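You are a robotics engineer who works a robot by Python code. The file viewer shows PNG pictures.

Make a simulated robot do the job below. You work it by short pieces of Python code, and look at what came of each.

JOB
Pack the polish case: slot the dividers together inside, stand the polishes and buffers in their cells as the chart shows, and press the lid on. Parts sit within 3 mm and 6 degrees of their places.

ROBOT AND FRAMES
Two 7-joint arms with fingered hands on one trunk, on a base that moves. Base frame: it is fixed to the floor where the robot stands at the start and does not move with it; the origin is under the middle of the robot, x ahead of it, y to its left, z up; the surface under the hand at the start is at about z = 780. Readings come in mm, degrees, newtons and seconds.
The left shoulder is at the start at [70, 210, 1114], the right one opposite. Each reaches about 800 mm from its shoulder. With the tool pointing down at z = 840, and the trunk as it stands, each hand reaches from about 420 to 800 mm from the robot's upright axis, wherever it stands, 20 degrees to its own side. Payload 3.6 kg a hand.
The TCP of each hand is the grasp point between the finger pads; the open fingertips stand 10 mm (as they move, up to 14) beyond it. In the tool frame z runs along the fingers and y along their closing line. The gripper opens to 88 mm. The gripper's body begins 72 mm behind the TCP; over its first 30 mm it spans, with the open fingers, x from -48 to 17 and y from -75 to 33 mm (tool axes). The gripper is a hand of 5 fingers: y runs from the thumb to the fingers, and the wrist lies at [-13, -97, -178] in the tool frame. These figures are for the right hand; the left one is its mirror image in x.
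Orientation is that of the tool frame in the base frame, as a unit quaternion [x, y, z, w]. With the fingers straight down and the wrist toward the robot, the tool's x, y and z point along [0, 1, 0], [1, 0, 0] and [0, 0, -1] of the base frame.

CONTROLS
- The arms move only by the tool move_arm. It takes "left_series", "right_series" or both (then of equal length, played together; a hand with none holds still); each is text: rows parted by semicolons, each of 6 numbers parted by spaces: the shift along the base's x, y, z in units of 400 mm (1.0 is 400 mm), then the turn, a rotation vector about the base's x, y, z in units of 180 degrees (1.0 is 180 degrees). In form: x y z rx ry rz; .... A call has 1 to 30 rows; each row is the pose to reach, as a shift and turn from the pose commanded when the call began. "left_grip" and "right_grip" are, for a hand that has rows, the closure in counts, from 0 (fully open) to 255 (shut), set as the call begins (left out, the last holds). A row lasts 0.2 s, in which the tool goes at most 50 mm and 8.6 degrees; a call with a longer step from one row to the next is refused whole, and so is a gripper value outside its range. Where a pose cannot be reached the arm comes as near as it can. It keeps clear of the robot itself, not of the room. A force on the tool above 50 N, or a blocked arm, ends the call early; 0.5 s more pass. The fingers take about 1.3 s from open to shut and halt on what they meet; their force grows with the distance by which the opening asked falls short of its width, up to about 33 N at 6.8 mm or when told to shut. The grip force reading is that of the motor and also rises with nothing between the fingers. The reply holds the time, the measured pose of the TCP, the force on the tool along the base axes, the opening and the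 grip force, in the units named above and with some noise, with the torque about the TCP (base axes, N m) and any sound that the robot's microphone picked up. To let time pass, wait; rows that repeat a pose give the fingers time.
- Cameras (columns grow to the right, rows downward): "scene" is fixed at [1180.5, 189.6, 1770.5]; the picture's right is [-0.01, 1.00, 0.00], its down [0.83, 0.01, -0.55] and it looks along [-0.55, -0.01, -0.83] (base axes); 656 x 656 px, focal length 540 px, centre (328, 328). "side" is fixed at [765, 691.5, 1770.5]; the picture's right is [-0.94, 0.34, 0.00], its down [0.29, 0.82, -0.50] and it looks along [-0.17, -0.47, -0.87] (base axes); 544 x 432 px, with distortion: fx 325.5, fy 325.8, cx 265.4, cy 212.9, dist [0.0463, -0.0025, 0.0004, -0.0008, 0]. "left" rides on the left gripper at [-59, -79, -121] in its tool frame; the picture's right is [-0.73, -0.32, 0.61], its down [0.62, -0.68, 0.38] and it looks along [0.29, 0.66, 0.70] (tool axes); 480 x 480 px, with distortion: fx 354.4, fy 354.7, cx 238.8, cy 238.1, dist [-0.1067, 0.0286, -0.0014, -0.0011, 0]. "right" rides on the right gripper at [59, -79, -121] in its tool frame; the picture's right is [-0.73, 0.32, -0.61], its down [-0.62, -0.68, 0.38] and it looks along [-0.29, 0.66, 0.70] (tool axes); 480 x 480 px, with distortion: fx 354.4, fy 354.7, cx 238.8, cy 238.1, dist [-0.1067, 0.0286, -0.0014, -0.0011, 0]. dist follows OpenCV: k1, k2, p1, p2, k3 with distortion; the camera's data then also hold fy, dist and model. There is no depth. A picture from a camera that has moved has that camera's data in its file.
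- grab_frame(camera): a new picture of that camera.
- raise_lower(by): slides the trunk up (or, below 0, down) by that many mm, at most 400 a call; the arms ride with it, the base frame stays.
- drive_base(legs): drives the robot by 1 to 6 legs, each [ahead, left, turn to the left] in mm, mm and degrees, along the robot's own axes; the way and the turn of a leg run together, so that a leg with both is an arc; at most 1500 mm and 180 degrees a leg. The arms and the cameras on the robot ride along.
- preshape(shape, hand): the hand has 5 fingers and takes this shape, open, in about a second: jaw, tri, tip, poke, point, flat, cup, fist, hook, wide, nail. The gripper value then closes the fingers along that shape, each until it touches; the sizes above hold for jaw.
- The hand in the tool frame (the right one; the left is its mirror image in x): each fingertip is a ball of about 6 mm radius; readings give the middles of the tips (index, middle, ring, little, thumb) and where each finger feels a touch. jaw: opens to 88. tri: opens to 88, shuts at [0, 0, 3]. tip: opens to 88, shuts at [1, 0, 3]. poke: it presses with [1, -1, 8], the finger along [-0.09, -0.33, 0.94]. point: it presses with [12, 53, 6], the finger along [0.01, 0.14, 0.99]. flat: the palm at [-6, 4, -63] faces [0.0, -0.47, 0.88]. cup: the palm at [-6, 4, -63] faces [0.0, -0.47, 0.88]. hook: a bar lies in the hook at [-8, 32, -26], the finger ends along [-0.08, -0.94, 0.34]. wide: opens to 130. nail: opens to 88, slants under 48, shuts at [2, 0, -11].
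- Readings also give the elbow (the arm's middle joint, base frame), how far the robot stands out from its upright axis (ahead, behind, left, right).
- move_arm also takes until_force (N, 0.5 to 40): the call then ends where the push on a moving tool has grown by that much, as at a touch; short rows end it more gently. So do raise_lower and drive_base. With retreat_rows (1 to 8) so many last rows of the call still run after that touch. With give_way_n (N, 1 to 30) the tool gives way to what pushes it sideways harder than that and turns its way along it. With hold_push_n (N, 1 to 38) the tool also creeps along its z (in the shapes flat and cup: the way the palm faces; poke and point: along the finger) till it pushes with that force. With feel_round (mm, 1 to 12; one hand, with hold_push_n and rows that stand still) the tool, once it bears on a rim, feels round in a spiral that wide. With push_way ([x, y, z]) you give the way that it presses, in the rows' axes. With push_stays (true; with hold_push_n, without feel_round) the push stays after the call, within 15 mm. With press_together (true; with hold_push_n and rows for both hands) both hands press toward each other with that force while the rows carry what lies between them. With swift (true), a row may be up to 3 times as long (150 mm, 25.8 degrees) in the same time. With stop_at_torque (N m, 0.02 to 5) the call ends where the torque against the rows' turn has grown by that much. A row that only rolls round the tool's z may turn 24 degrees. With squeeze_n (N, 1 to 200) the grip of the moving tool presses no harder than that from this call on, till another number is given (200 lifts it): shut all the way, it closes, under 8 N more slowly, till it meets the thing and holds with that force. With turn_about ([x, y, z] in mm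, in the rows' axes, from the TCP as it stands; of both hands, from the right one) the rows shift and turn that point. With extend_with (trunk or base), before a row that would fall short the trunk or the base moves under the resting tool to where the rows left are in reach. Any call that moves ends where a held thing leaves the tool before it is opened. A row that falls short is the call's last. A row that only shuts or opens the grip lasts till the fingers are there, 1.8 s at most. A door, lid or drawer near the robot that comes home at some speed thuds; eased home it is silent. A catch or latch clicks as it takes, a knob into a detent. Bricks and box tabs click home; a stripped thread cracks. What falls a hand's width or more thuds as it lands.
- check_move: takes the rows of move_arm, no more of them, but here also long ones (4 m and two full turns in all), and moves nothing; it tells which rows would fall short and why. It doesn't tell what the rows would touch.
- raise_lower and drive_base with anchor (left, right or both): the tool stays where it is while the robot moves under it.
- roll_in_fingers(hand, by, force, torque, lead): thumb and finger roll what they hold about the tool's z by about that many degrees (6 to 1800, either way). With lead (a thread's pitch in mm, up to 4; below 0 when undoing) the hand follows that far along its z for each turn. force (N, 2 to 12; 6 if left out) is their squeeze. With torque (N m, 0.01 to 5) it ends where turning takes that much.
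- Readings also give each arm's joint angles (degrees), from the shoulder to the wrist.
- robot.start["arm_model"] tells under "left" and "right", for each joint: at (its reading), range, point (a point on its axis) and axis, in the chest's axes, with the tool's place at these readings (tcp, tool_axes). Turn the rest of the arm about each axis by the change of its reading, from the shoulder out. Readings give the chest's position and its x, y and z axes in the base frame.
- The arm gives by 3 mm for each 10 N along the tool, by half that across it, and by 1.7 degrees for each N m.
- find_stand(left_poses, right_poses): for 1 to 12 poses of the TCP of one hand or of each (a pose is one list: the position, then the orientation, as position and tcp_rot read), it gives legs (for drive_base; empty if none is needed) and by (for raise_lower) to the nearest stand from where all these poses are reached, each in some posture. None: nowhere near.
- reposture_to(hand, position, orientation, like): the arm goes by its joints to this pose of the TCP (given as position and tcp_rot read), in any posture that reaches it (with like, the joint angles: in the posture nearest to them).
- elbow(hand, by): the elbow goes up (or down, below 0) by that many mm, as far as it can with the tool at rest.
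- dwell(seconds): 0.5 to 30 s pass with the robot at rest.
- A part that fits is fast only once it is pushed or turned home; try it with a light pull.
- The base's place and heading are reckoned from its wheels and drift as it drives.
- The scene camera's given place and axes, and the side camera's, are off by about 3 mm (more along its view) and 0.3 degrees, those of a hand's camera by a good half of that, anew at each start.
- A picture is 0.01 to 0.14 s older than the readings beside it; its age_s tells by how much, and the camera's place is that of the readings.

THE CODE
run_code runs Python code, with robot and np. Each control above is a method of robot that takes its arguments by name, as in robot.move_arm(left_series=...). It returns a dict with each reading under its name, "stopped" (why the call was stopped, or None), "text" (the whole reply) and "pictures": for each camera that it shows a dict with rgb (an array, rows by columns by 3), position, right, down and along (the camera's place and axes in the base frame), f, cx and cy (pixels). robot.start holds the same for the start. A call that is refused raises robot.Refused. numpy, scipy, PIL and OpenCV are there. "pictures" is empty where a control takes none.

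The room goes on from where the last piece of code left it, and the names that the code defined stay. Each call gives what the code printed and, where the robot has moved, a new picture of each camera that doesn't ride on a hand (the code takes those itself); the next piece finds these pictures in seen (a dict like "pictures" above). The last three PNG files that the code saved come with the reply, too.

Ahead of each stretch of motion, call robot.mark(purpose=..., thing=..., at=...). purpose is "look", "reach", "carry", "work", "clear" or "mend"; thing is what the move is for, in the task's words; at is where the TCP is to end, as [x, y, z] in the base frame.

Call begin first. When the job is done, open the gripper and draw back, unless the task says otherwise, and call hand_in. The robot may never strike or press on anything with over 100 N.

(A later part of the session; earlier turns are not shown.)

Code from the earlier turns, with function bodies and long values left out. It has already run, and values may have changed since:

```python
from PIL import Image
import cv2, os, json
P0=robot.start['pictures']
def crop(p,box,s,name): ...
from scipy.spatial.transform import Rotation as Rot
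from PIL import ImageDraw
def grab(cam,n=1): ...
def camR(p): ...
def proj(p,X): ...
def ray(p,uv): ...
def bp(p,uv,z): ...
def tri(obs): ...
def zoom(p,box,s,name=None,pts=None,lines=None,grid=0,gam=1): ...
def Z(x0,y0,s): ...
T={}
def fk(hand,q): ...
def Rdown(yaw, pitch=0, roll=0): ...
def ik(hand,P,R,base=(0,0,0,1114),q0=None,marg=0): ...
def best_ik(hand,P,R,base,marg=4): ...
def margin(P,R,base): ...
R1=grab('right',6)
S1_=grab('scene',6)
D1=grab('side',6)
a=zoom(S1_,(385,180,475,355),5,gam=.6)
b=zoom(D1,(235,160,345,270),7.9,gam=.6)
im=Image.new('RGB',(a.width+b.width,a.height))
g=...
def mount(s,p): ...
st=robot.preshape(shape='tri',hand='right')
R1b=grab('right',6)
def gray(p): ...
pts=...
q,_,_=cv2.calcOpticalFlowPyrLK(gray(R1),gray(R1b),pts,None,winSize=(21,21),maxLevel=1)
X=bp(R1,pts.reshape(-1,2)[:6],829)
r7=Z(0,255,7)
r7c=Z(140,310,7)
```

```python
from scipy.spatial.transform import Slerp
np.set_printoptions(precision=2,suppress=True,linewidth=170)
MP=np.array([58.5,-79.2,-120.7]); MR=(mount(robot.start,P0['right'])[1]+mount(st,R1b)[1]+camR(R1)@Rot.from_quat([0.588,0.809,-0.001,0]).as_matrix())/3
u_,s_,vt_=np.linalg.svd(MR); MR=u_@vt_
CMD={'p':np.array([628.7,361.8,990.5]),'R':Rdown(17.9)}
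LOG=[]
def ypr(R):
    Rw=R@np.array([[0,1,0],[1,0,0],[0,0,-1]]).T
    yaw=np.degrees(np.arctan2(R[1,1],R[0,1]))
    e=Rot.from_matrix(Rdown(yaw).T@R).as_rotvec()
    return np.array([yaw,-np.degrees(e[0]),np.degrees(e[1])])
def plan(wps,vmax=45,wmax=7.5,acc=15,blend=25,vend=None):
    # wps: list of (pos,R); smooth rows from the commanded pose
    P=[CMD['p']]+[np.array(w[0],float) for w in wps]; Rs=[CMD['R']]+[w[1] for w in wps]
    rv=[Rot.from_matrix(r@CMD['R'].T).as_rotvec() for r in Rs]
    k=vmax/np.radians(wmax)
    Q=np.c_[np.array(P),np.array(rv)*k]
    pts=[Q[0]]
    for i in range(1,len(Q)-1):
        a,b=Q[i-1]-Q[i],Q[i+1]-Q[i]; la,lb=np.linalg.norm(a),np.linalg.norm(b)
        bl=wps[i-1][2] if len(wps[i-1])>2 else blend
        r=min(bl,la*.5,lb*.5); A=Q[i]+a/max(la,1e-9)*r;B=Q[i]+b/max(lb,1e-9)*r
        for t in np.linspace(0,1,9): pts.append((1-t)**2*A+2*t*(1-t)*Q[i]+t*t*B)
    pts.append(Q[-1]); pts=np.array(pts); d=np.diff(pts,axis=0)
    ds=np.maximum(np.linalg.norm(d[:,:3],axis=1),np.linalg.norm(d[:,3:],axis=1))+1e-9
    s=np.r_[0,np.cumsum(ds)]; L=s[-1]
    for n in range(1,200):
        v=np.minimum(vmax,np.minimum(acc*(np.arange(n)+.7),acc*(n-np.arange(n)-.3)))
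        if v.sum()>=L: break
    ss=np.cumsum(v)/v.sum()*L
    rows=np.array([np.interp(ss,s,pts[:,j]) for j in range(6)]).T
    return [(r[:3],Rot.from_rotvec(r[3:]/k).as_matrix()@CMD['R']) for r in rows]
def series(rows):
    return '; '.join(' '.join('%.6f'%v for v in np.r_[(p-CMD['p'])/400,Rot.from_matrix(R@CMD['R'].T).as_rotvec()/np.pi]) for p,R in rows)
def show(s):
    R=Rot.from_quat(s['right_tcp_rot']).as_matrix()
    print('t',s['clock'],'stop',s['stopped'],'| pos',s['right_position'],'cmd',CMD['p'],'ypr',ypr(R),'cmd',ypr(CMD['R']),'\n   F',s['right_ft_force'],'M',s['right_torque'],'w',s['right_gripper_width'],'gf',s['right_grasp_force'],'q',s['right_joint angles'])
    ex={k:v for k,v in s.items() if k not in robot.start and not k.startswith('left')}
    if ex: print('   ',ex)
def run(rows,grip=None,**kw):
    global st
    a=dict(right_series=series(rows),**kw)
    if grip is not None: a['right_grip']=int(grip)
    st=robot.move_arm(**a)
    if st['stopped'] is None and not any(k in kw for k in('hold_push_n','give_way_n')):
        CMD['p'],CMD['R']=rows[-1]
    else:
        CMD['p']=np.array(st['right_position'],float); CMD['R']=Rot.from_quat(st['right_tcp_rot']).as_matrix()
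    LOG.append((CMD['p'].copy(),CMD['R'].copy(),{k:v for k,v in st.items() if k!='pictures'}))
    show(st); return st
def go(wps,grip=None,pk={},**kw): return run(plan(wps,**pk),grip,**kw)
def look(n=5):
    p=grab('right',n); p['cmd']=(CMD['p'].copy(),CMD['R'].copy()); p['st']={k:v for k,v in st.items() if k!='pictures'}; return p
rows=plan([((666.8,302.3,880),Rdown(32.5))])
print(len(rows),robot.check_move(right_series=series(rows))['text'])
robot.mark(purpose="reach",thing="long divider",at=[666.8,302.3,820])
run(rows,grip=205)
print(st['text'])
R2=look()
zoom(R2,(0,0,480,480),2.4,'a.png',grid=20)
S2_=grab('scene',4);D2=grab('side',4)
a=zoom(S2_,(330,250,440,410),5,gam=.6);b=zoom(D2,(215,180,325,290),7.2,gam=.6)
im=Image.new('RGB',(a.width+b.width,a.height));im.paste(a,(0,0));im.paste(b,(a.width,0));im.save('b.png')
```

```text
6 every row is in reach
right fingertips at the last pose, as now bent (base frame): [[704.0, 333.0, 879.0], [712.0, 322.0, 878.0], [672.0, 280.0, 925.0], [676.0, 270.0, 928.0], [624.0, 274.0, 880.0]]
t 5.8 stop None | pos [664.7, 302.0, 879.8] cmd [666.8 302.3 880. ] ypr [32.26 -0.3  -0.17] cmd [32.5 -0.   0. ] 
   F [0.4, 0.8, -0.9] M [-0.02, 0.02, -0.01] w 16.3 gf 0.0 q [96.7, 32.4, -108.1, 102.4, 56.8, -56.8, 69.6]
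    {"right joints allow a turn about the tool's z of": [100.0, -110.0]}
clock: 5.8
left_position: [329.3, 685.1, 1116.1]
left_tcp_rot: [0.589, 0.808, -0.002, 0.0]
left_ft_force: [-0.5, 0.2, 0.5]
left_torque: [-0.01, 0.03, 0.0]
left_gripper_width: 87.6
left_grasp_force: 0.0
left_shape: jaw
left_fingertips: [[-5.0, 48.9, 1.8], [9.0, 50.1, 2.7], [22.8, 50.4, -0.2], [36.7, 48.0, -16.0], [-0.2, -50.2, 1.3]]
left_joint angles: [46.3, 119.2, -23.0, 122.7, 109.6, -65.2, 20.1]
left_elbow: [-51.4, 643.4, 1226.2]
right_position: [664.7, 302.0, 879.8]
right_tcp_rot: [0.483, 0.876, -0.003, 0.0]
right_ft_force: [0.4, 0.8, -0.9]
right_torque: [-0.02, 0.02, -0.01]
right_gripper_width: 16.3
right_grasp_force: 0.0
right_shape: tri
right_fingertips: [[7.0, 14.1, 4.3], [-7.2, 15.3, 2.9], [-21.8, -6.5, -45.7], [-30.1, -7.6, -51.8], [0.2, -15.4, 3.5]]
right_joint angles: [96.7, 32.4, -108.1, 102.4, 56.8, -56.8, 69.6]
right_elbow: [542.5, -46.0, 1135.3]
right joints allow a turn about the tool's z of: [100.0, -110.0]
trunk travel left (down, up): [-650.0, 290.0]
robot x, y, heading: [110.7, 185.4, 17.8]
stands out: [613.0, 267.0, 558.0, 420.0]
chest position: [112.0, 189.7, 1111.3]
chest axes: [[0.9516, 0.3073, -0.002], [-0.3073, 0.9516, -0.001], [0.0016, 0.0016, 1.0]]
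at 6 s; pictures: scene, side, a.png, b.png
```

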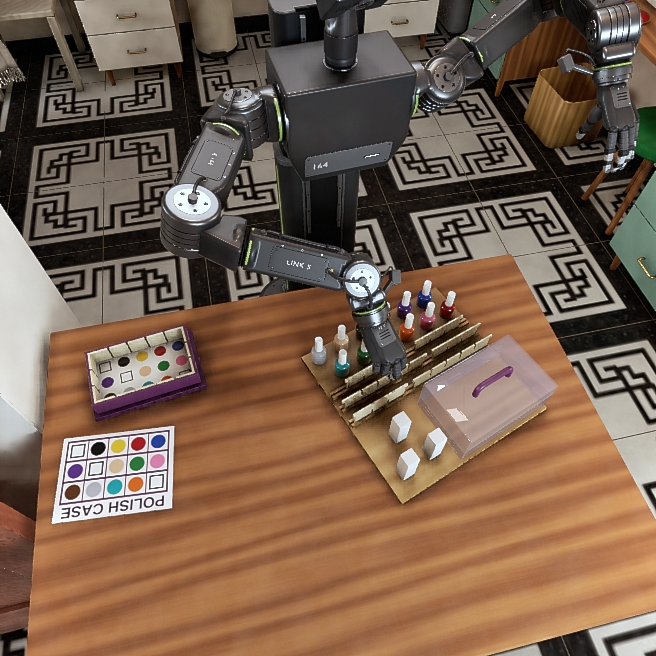

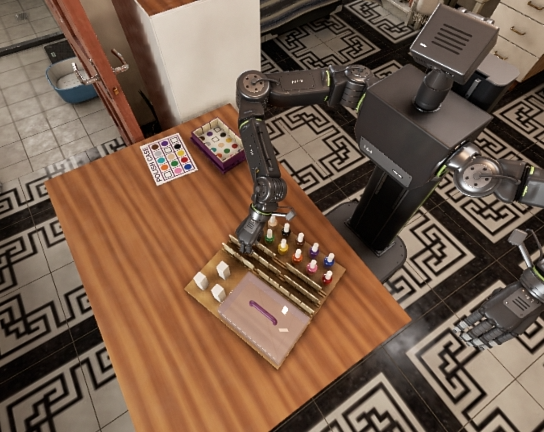

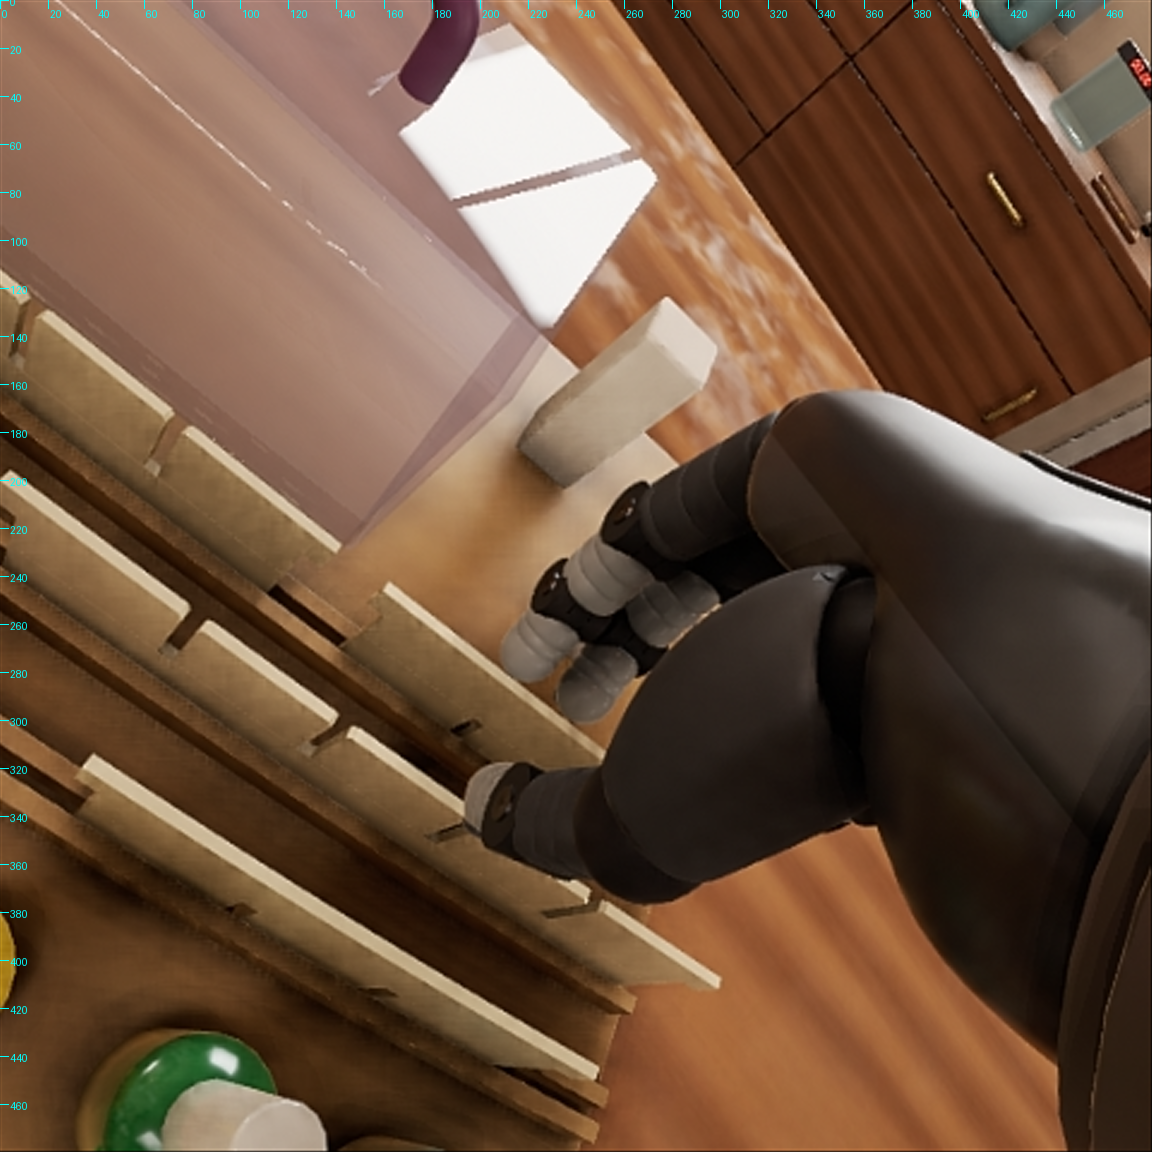

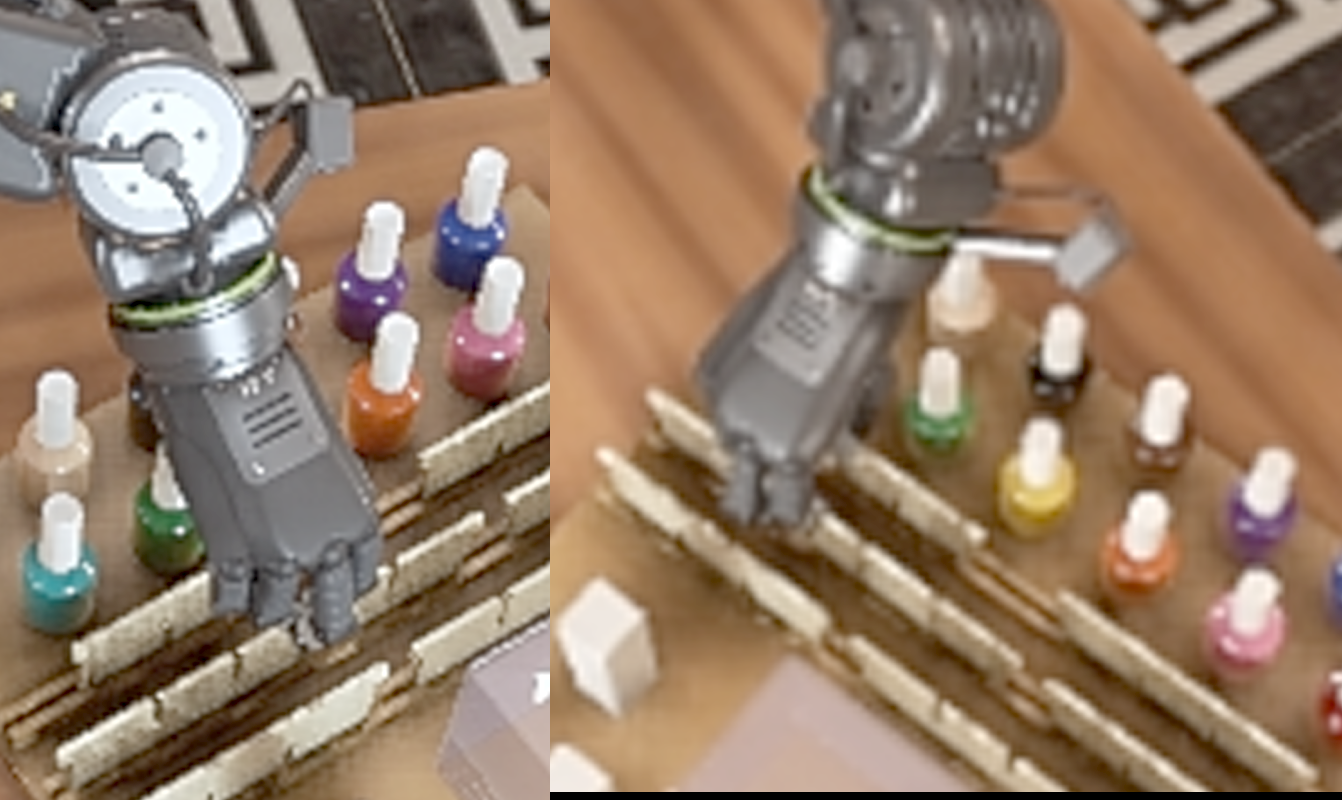

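```python
def rect(p,O,ex,ey,xr,yr,s,name=None,grid=10,gam=1,lines=None,raw=False):
    O,ex,ey=map(np.array,(O,ex,ey))
    xs=np.arange(xr[0],xr[1],1/s); ys=np.arange(yr[1],yr[0],-1/s)
    X=O+xs[None,:,None]*ex+ys[:,None,None]*ey
    uv=proj(p,X).astype('f4')
    im=cv2.remap(p['rgb'],uv[...,0],uv[...,1],cv2.INTER_CUBIC)
    if raw: return im,xs,ys
    if gam!=1: im=(255*(im/255.)**gam).astype(np.uint8)
    im=Image.fromarray(im);d=ImageDraw.Draw(im)
    for x in np.arange(np.ceil(xr[0]/grid)*grid,xr[1],grid):
        a=(x-xr[0])*s; d.line([(a,0),(a,8)],fill=(0,255,255)); d.text((a+2,8),'%d'%x,fill=(0,255,255))
    for y in np.arange(np.ceil(yr[0]/grid)*grid,yr[1],grid):
        b=(yr[1]-y)*s; d.line([(0,b),(8,b)],fill=(0,255,255)); d.text((10,b-4),'%d'%y,fill=(0,255,255))
    for L in (lines or []): d.line([((x-xr[0])*s,(yr[1]-y)*s) for x,y in L],fill=(0,255,0))
    if name: im.save(name)
    return im
def stack(ims,name,h=False):
    W=sum(i.width for i in ims) if h else max(i.width for i in ims); H=max(i.height for i in ims) if h else sum(i.height for i in ims)
    o=Image.new('RGB',(W,H));k=0
    for i in ims:
        o.paste(i,(k,0) if h else (0,k)); k+=i.width if h else i.height
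    o.save(name)
def nvec(y): y=np.radians(y); return np.array([np.cos(y),np.sin(y),0])
def uvec(y): return nvec(y+90)
EZ=np.array([0,0,1.])
print(R2['position'],R2['position']-CMD['R']@MP)
O=np.array([666.8,302.3,829])
stack([rect(p,O,-uvec(32.5),nvec(32.5),(-115,115),(-45,45),6,lines=[[(-115,0),(115,0)]]) for p in (R1,R2)],'a.png')
stack([rect(p,O-1.5*nvec(32.5),-uvec(32.5),EZ,(-115,115),(-55,10),6) for p in (R1,R2)]+[rect(R2,O+34*nvec(32.5),-uvec(32.5),EZ,(-160,70),(-55,10),6)],'b.png')
```

```text
[ 568.3  308.7 1001.6] [666.53 301.92 880.9 ]
at 6 s; pictures: a.png, b.png
```

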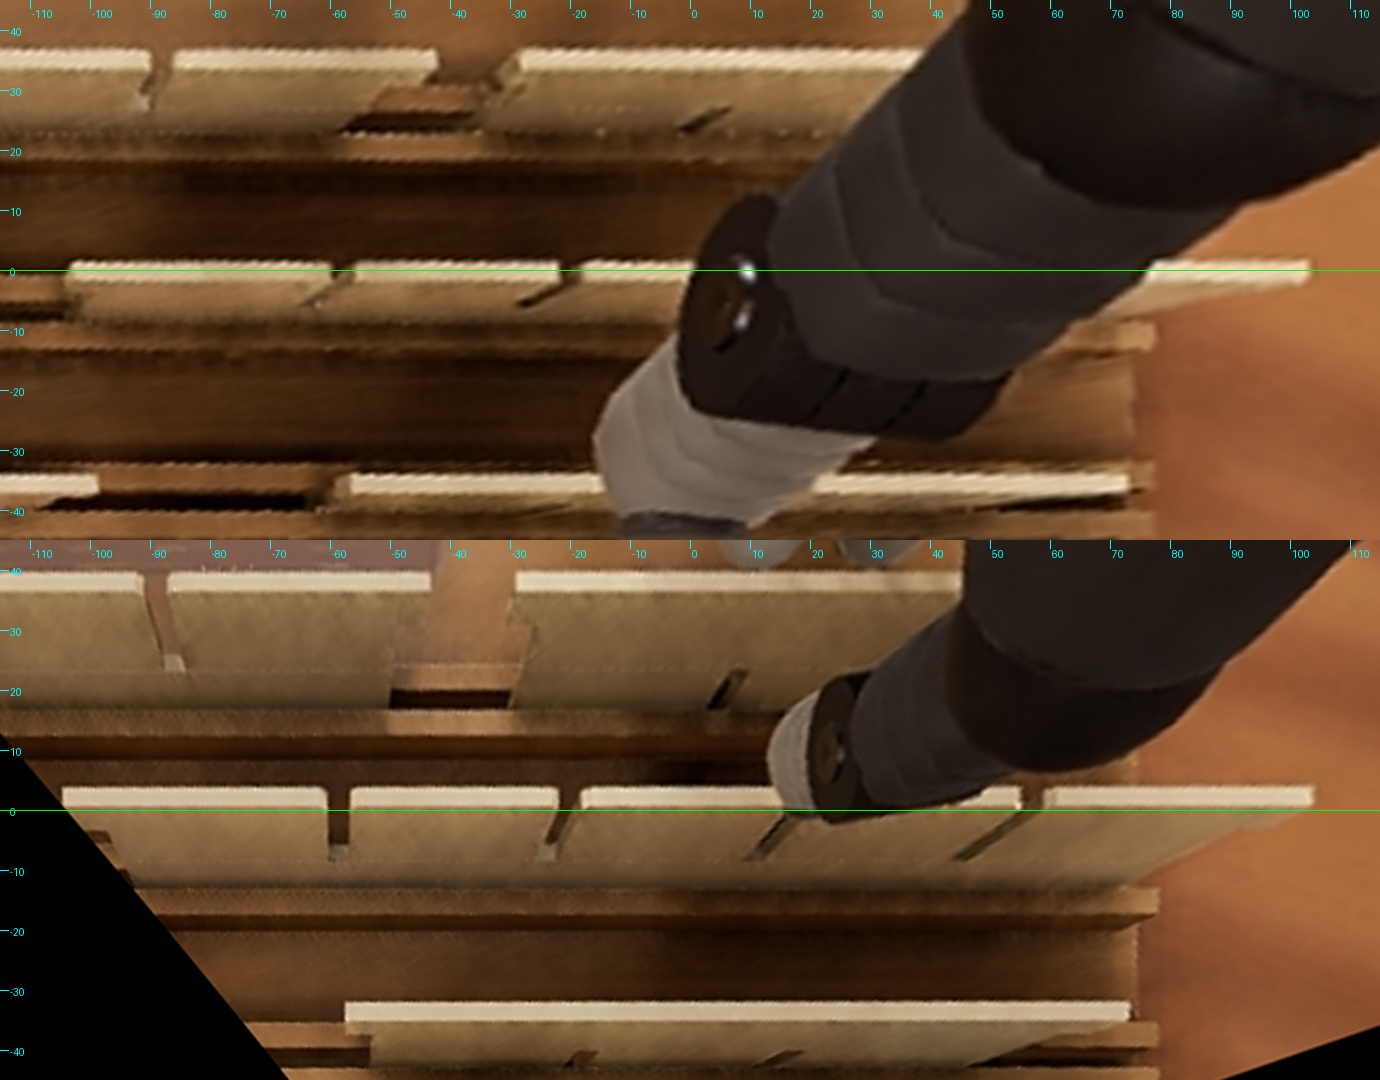

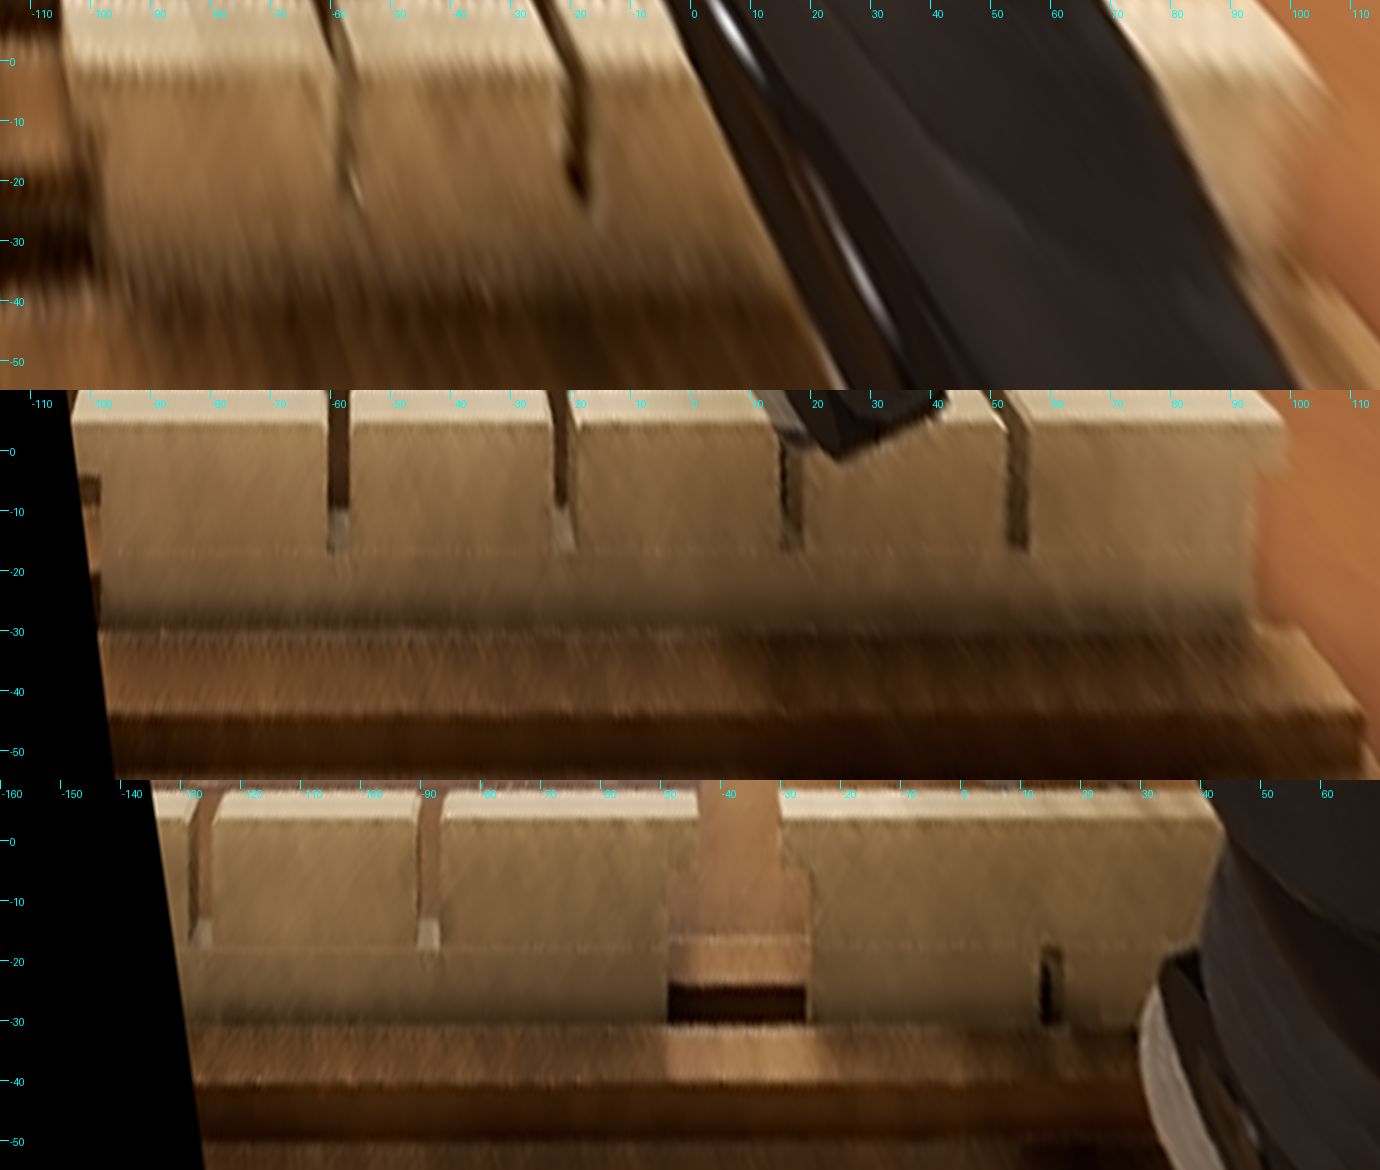

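```python
TC=dict(R2); TC['position']=MP.copy(); TC['right'],TC['down'],TC['along']=MR
def toolcam(p):
    q=dict(p); q['position']=MP.copy(); q['right'],q['down'],q['along']=MR; return q
def bpl(p,uv,O,n):
    v=ray(p,uv); n=np.array(n,float); t=((np.array(O)-p['position'])@n)/(v@n); return p['position']+v*np.asarray(t)[...,None]
print('thumb IP',bpl(TC,(210,335),(8,0,0),(1,0,0)),'thumb MCP',bpl(TC,(268,350),(3,0,0),(1,0,0)))
print('index DIP',bpl(TC,(230,243),(14,0,0),(1,0,0)),'PIP',bpl(TC,(259,213),(16,0,0),(1,0,0)))
tips=np.array(st['right_fingertips'])
print(proj(TC,tips))
im=zoom(TC,(170,170,330,390),5,pts=list(tips[[0,1,4]]),grid=10,gam=.6)
d=ImageDraw.Draw(im)
for t_ in tips[[0,1,4]]:
    u=(proj(TC,t_)-[170,170])*5; r=6*354/((t_-MP)@MR[2])*5; d.ellipse([u[0]-r,u[1]-r,u[0]+r,u[1]+r],outline=(0,255,0))
im.save('a.png')
rect(TC,(3,0,0),(0,1,0),(0,0,-1),(-70,60),(-20,80),7,'b.png',gam=.6)
```

```text
thumb IP [  8.   -23.86 -14.2 ] thumb MCP [  3.   -32.3  -43.41]
index DIP [14.   21.74 -7.67] PIP [ 16.    27.32 -27.38]
[[220.23 273.54]
 [245.1  288.51]
 [340.89 320.58]
 [369.12 331.93]
 [208.26 335.74]]
at 6 s; pictures: a.png, b.png
```

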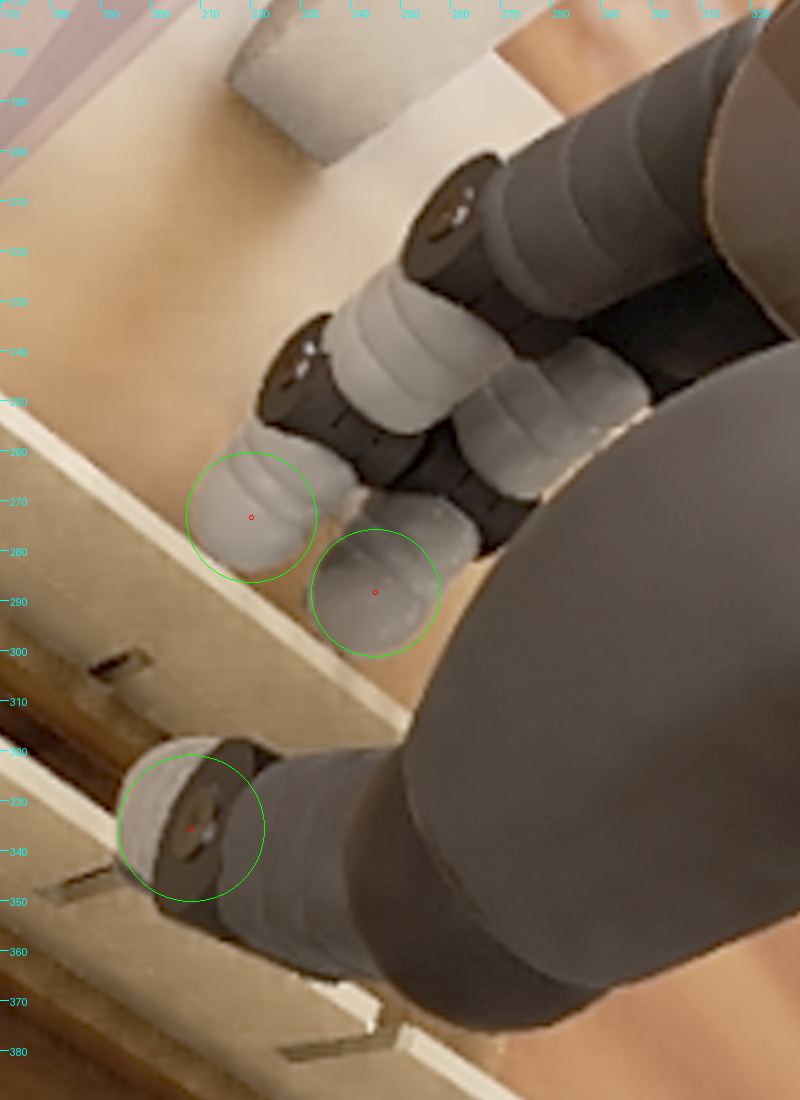

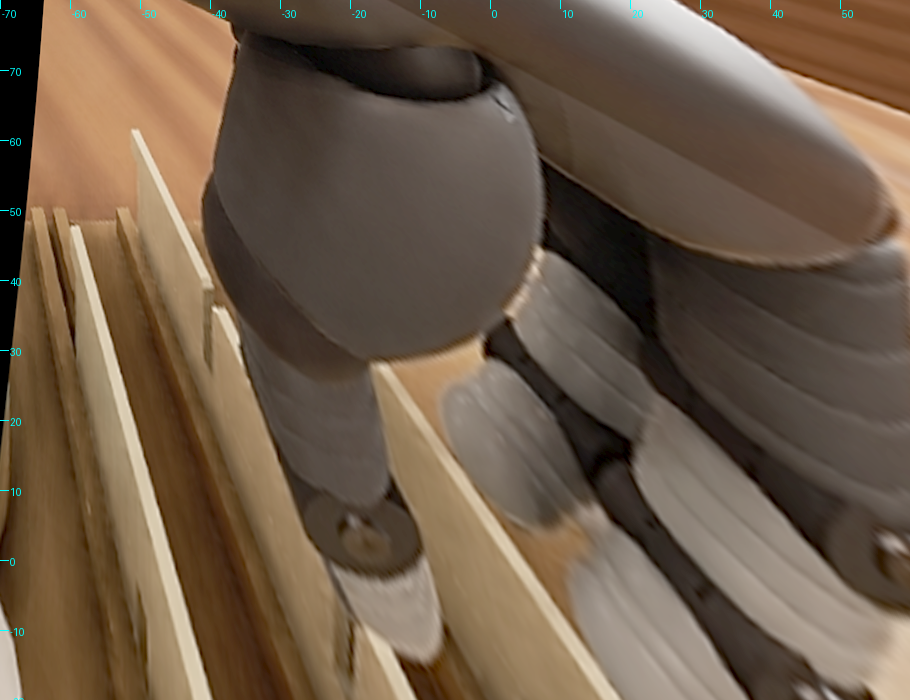

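```python
go([((666.0,304.1,825),Rdown(32.5))],grip=215,pk=dict(vmax=20,acc=8))
R3=look()
zoom(R3,(0,0,480,480),2.4,'a.png',grid=20,pts=[CMD['p']+CMD['R']@t for t in np.array(st['right_fingertips'])[[0,1,4]]])
print(R3['position']-CMD['R']@MP)
O=np.array([666.0,304.1,833])
stack([rect(p,O,-uvec(32.5),nvec(32.5),(-115,115),(-45,45),6,lines=[[(-115,0),(115,0)]]) for p in (R2,R3)],'b.png')
```

```text
t 7.2 stop None | pos [666.0, 302.5, 825.5] cmd [666.  304.1 825. ] ypr [32.26 -0.3  -0.17] cmd [32.5 -0.   0. ] 
   F [-0.4, -0.4, -0.1] M [0.0, 0.01, -0.02] w 13.7 gf 0.0 q [90.8, 30.2, -111.2, 98.9, 49.3, -52.7, 73.7]
    {"right joints allow a turn about the tool's z of": [100.0, -30.0]}
[666.53 303.92 826.4 ]
at 7 s; pictures: scene, side, a.png, b.png
```

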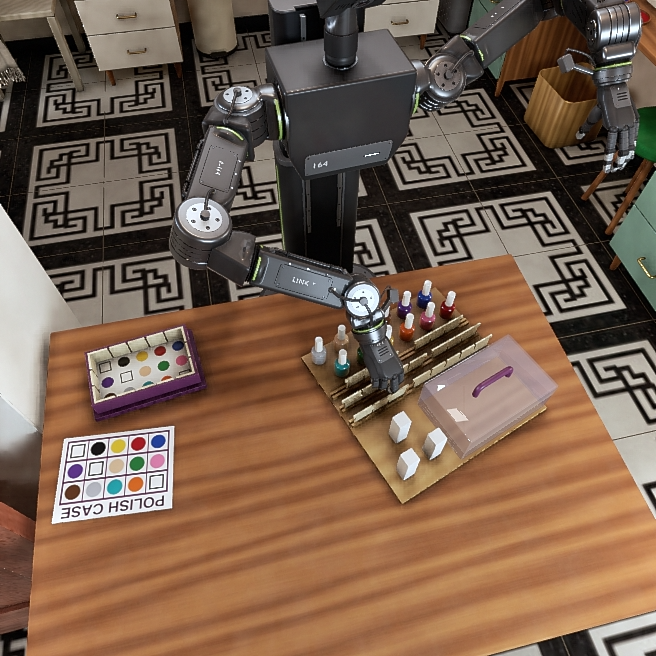

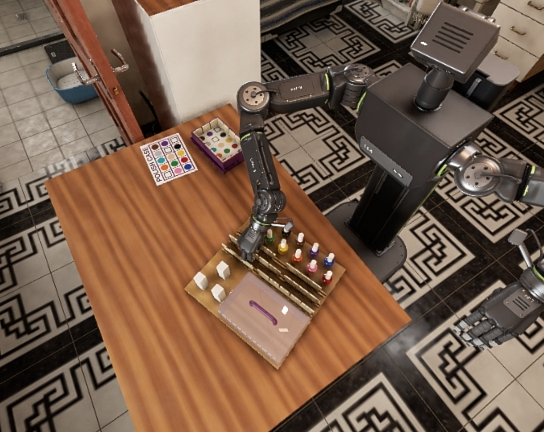

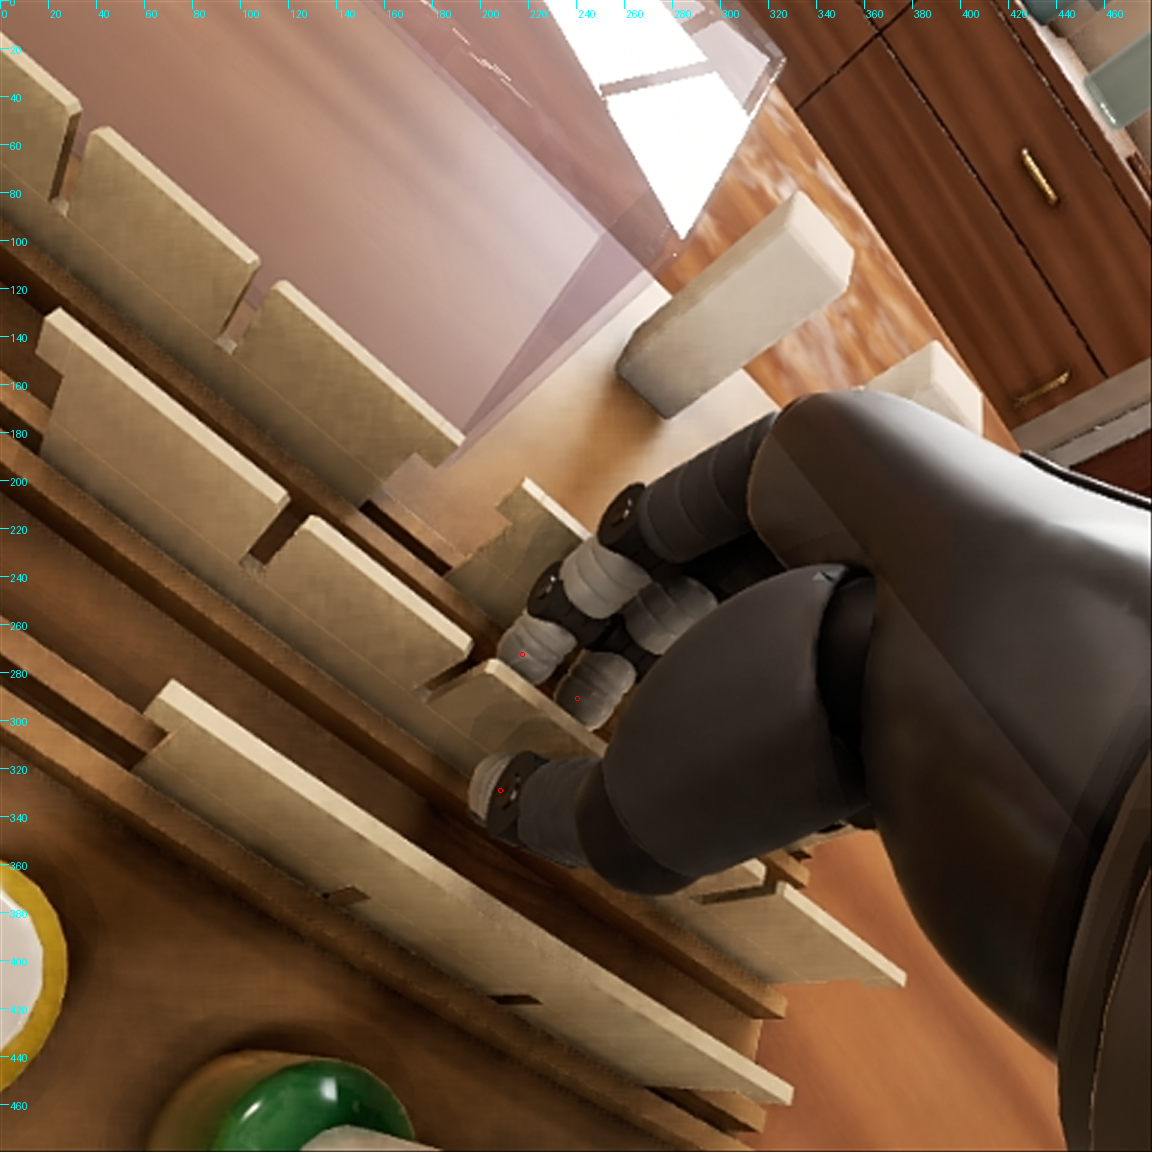

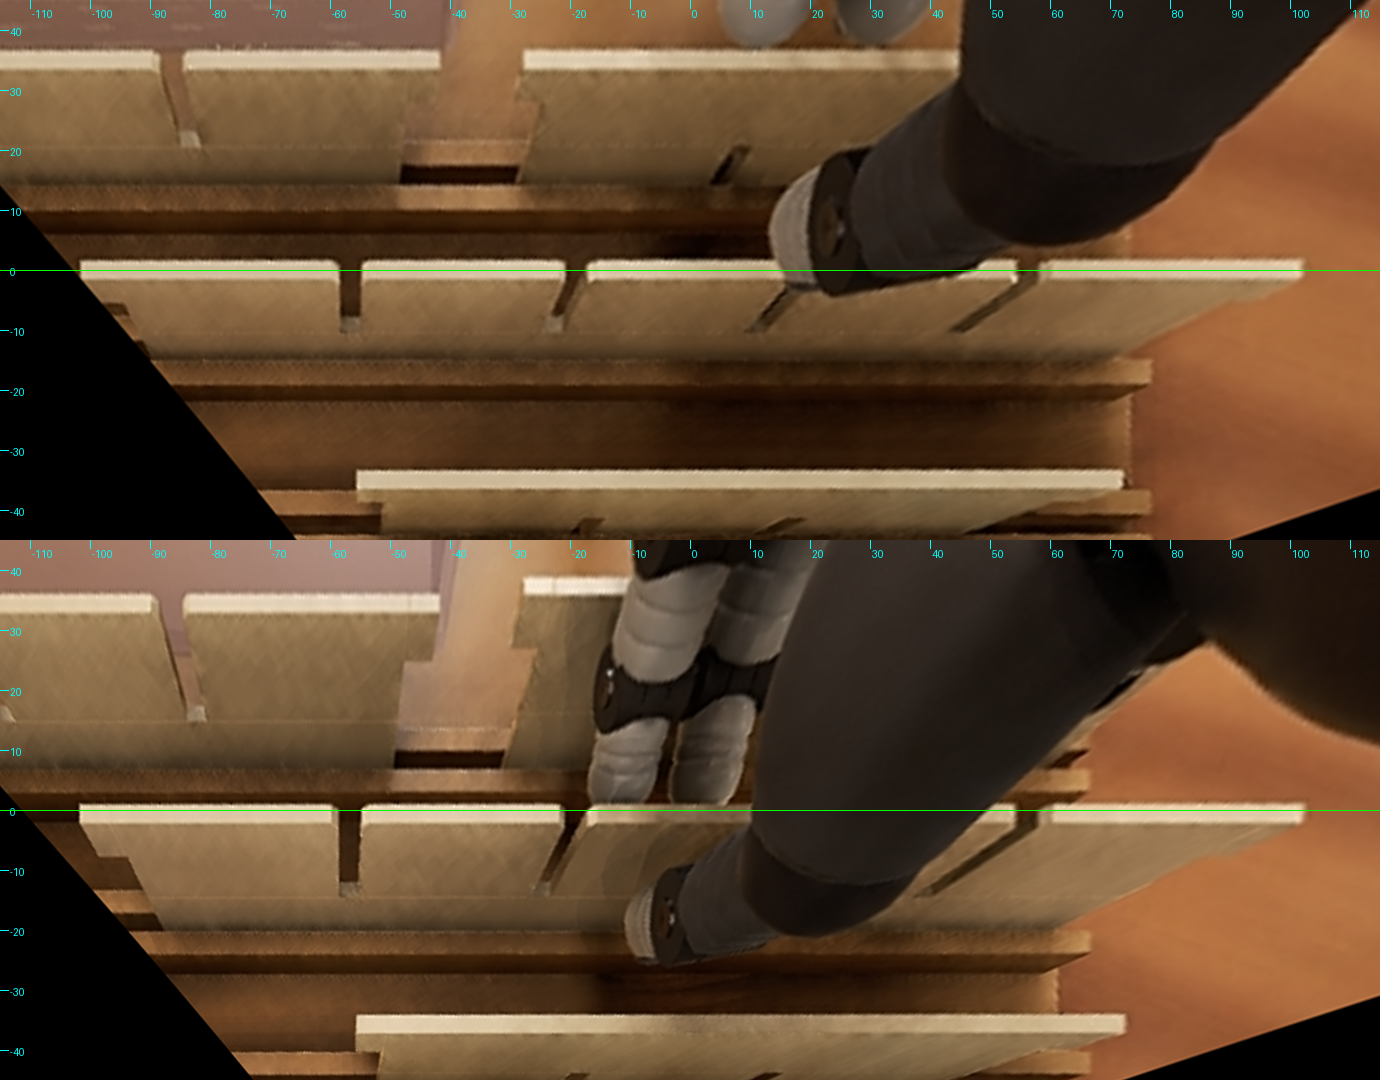

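```python
run([(CMD['p'],CMD['R'])]*2,grip=255)
print(st['right_fingertips'],[ (k,v) for k,v in st.items() if 'touch' in k])
R4=look()
robot.mark(purpose="carry",thing="long divider",at=[636,-197,830])
go([((666.0,304.1,925),Rdown(32.5))],pk=dict(vmax=35,acc=8))
print(st['right_fingertips'])
R5=look()
zoom(R4,(0,0,480,480),2,'a.png',grid=20)
zoom(R5,(0,0,480,480),2.4,'b.png',grid=20)
```

```text
t 8.7 stop None | pos [666.5, 302.8, 825.3] cmd [666.  304.1 825. ] ypr [32.26 -0.3  -0.17] cmd [32.5 -0.   0. ] 
   F [1.2, 0.1, 0.3] M [0.06, 0.0, 0.0] w 0.0 gf 33.0 q [90.7, 30.2, -111.2, 98.9, 49.2, -52.7, 73.8]
    {'right_mean force': [0.11, 0.16, 0.24], 'right_touch': [[8.0, 2.6, 3.5], [-6.4, 1.4, 2.6], None, None, [0.4, -0.4, 1.5]], "right joints allow a turn about the tool's z of": [100.0, -30.0]}
[[8.2, 4.8, 3.0], [-6.5, 5.0, 3.3], [-21.4, -6.0, -50.3], [-30.2, -6.8, -55.3], [0.4, -3.9, 0.9]] [('right_touch', [[8.0, 2.6, 3.5], [-6.4, 1.4, 2.6], None, None, [0.4, -0.4, 1.5]])]
t 10.7 stop None | pos [662.8, 303.8, 925.7] cmd [666.  304.1 925. ] ypr [32.36 -0.2  -0.11] cmd [32.5 -0.   0. ] 
   F [-0.5, -0.3, 0.4] M [-0.02, -0.01, 0.0] w 0.0 gf 32.6 q [100.2, 32.9, -104.7, 103.2, 62.3, -60.4, 66.4]
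    {'right_touch': [[7.0, 2.6, 2.7], [-7.1, 2.6, 2.8], None, None, [0.2, -1.3, 1.5]], "right joints allow a turn about the tool's z of": [90.0, -100.0]}
[[7.0, 4.0, 3.0], [-6.5, 5.0, 3.3], [-21.7, -4.1, -54.8], [-31.9, -3.5, -58.5], [0.4, -3.9, 0.9]]
at 11 s; pictures: scene, side, a.png, b.png
```

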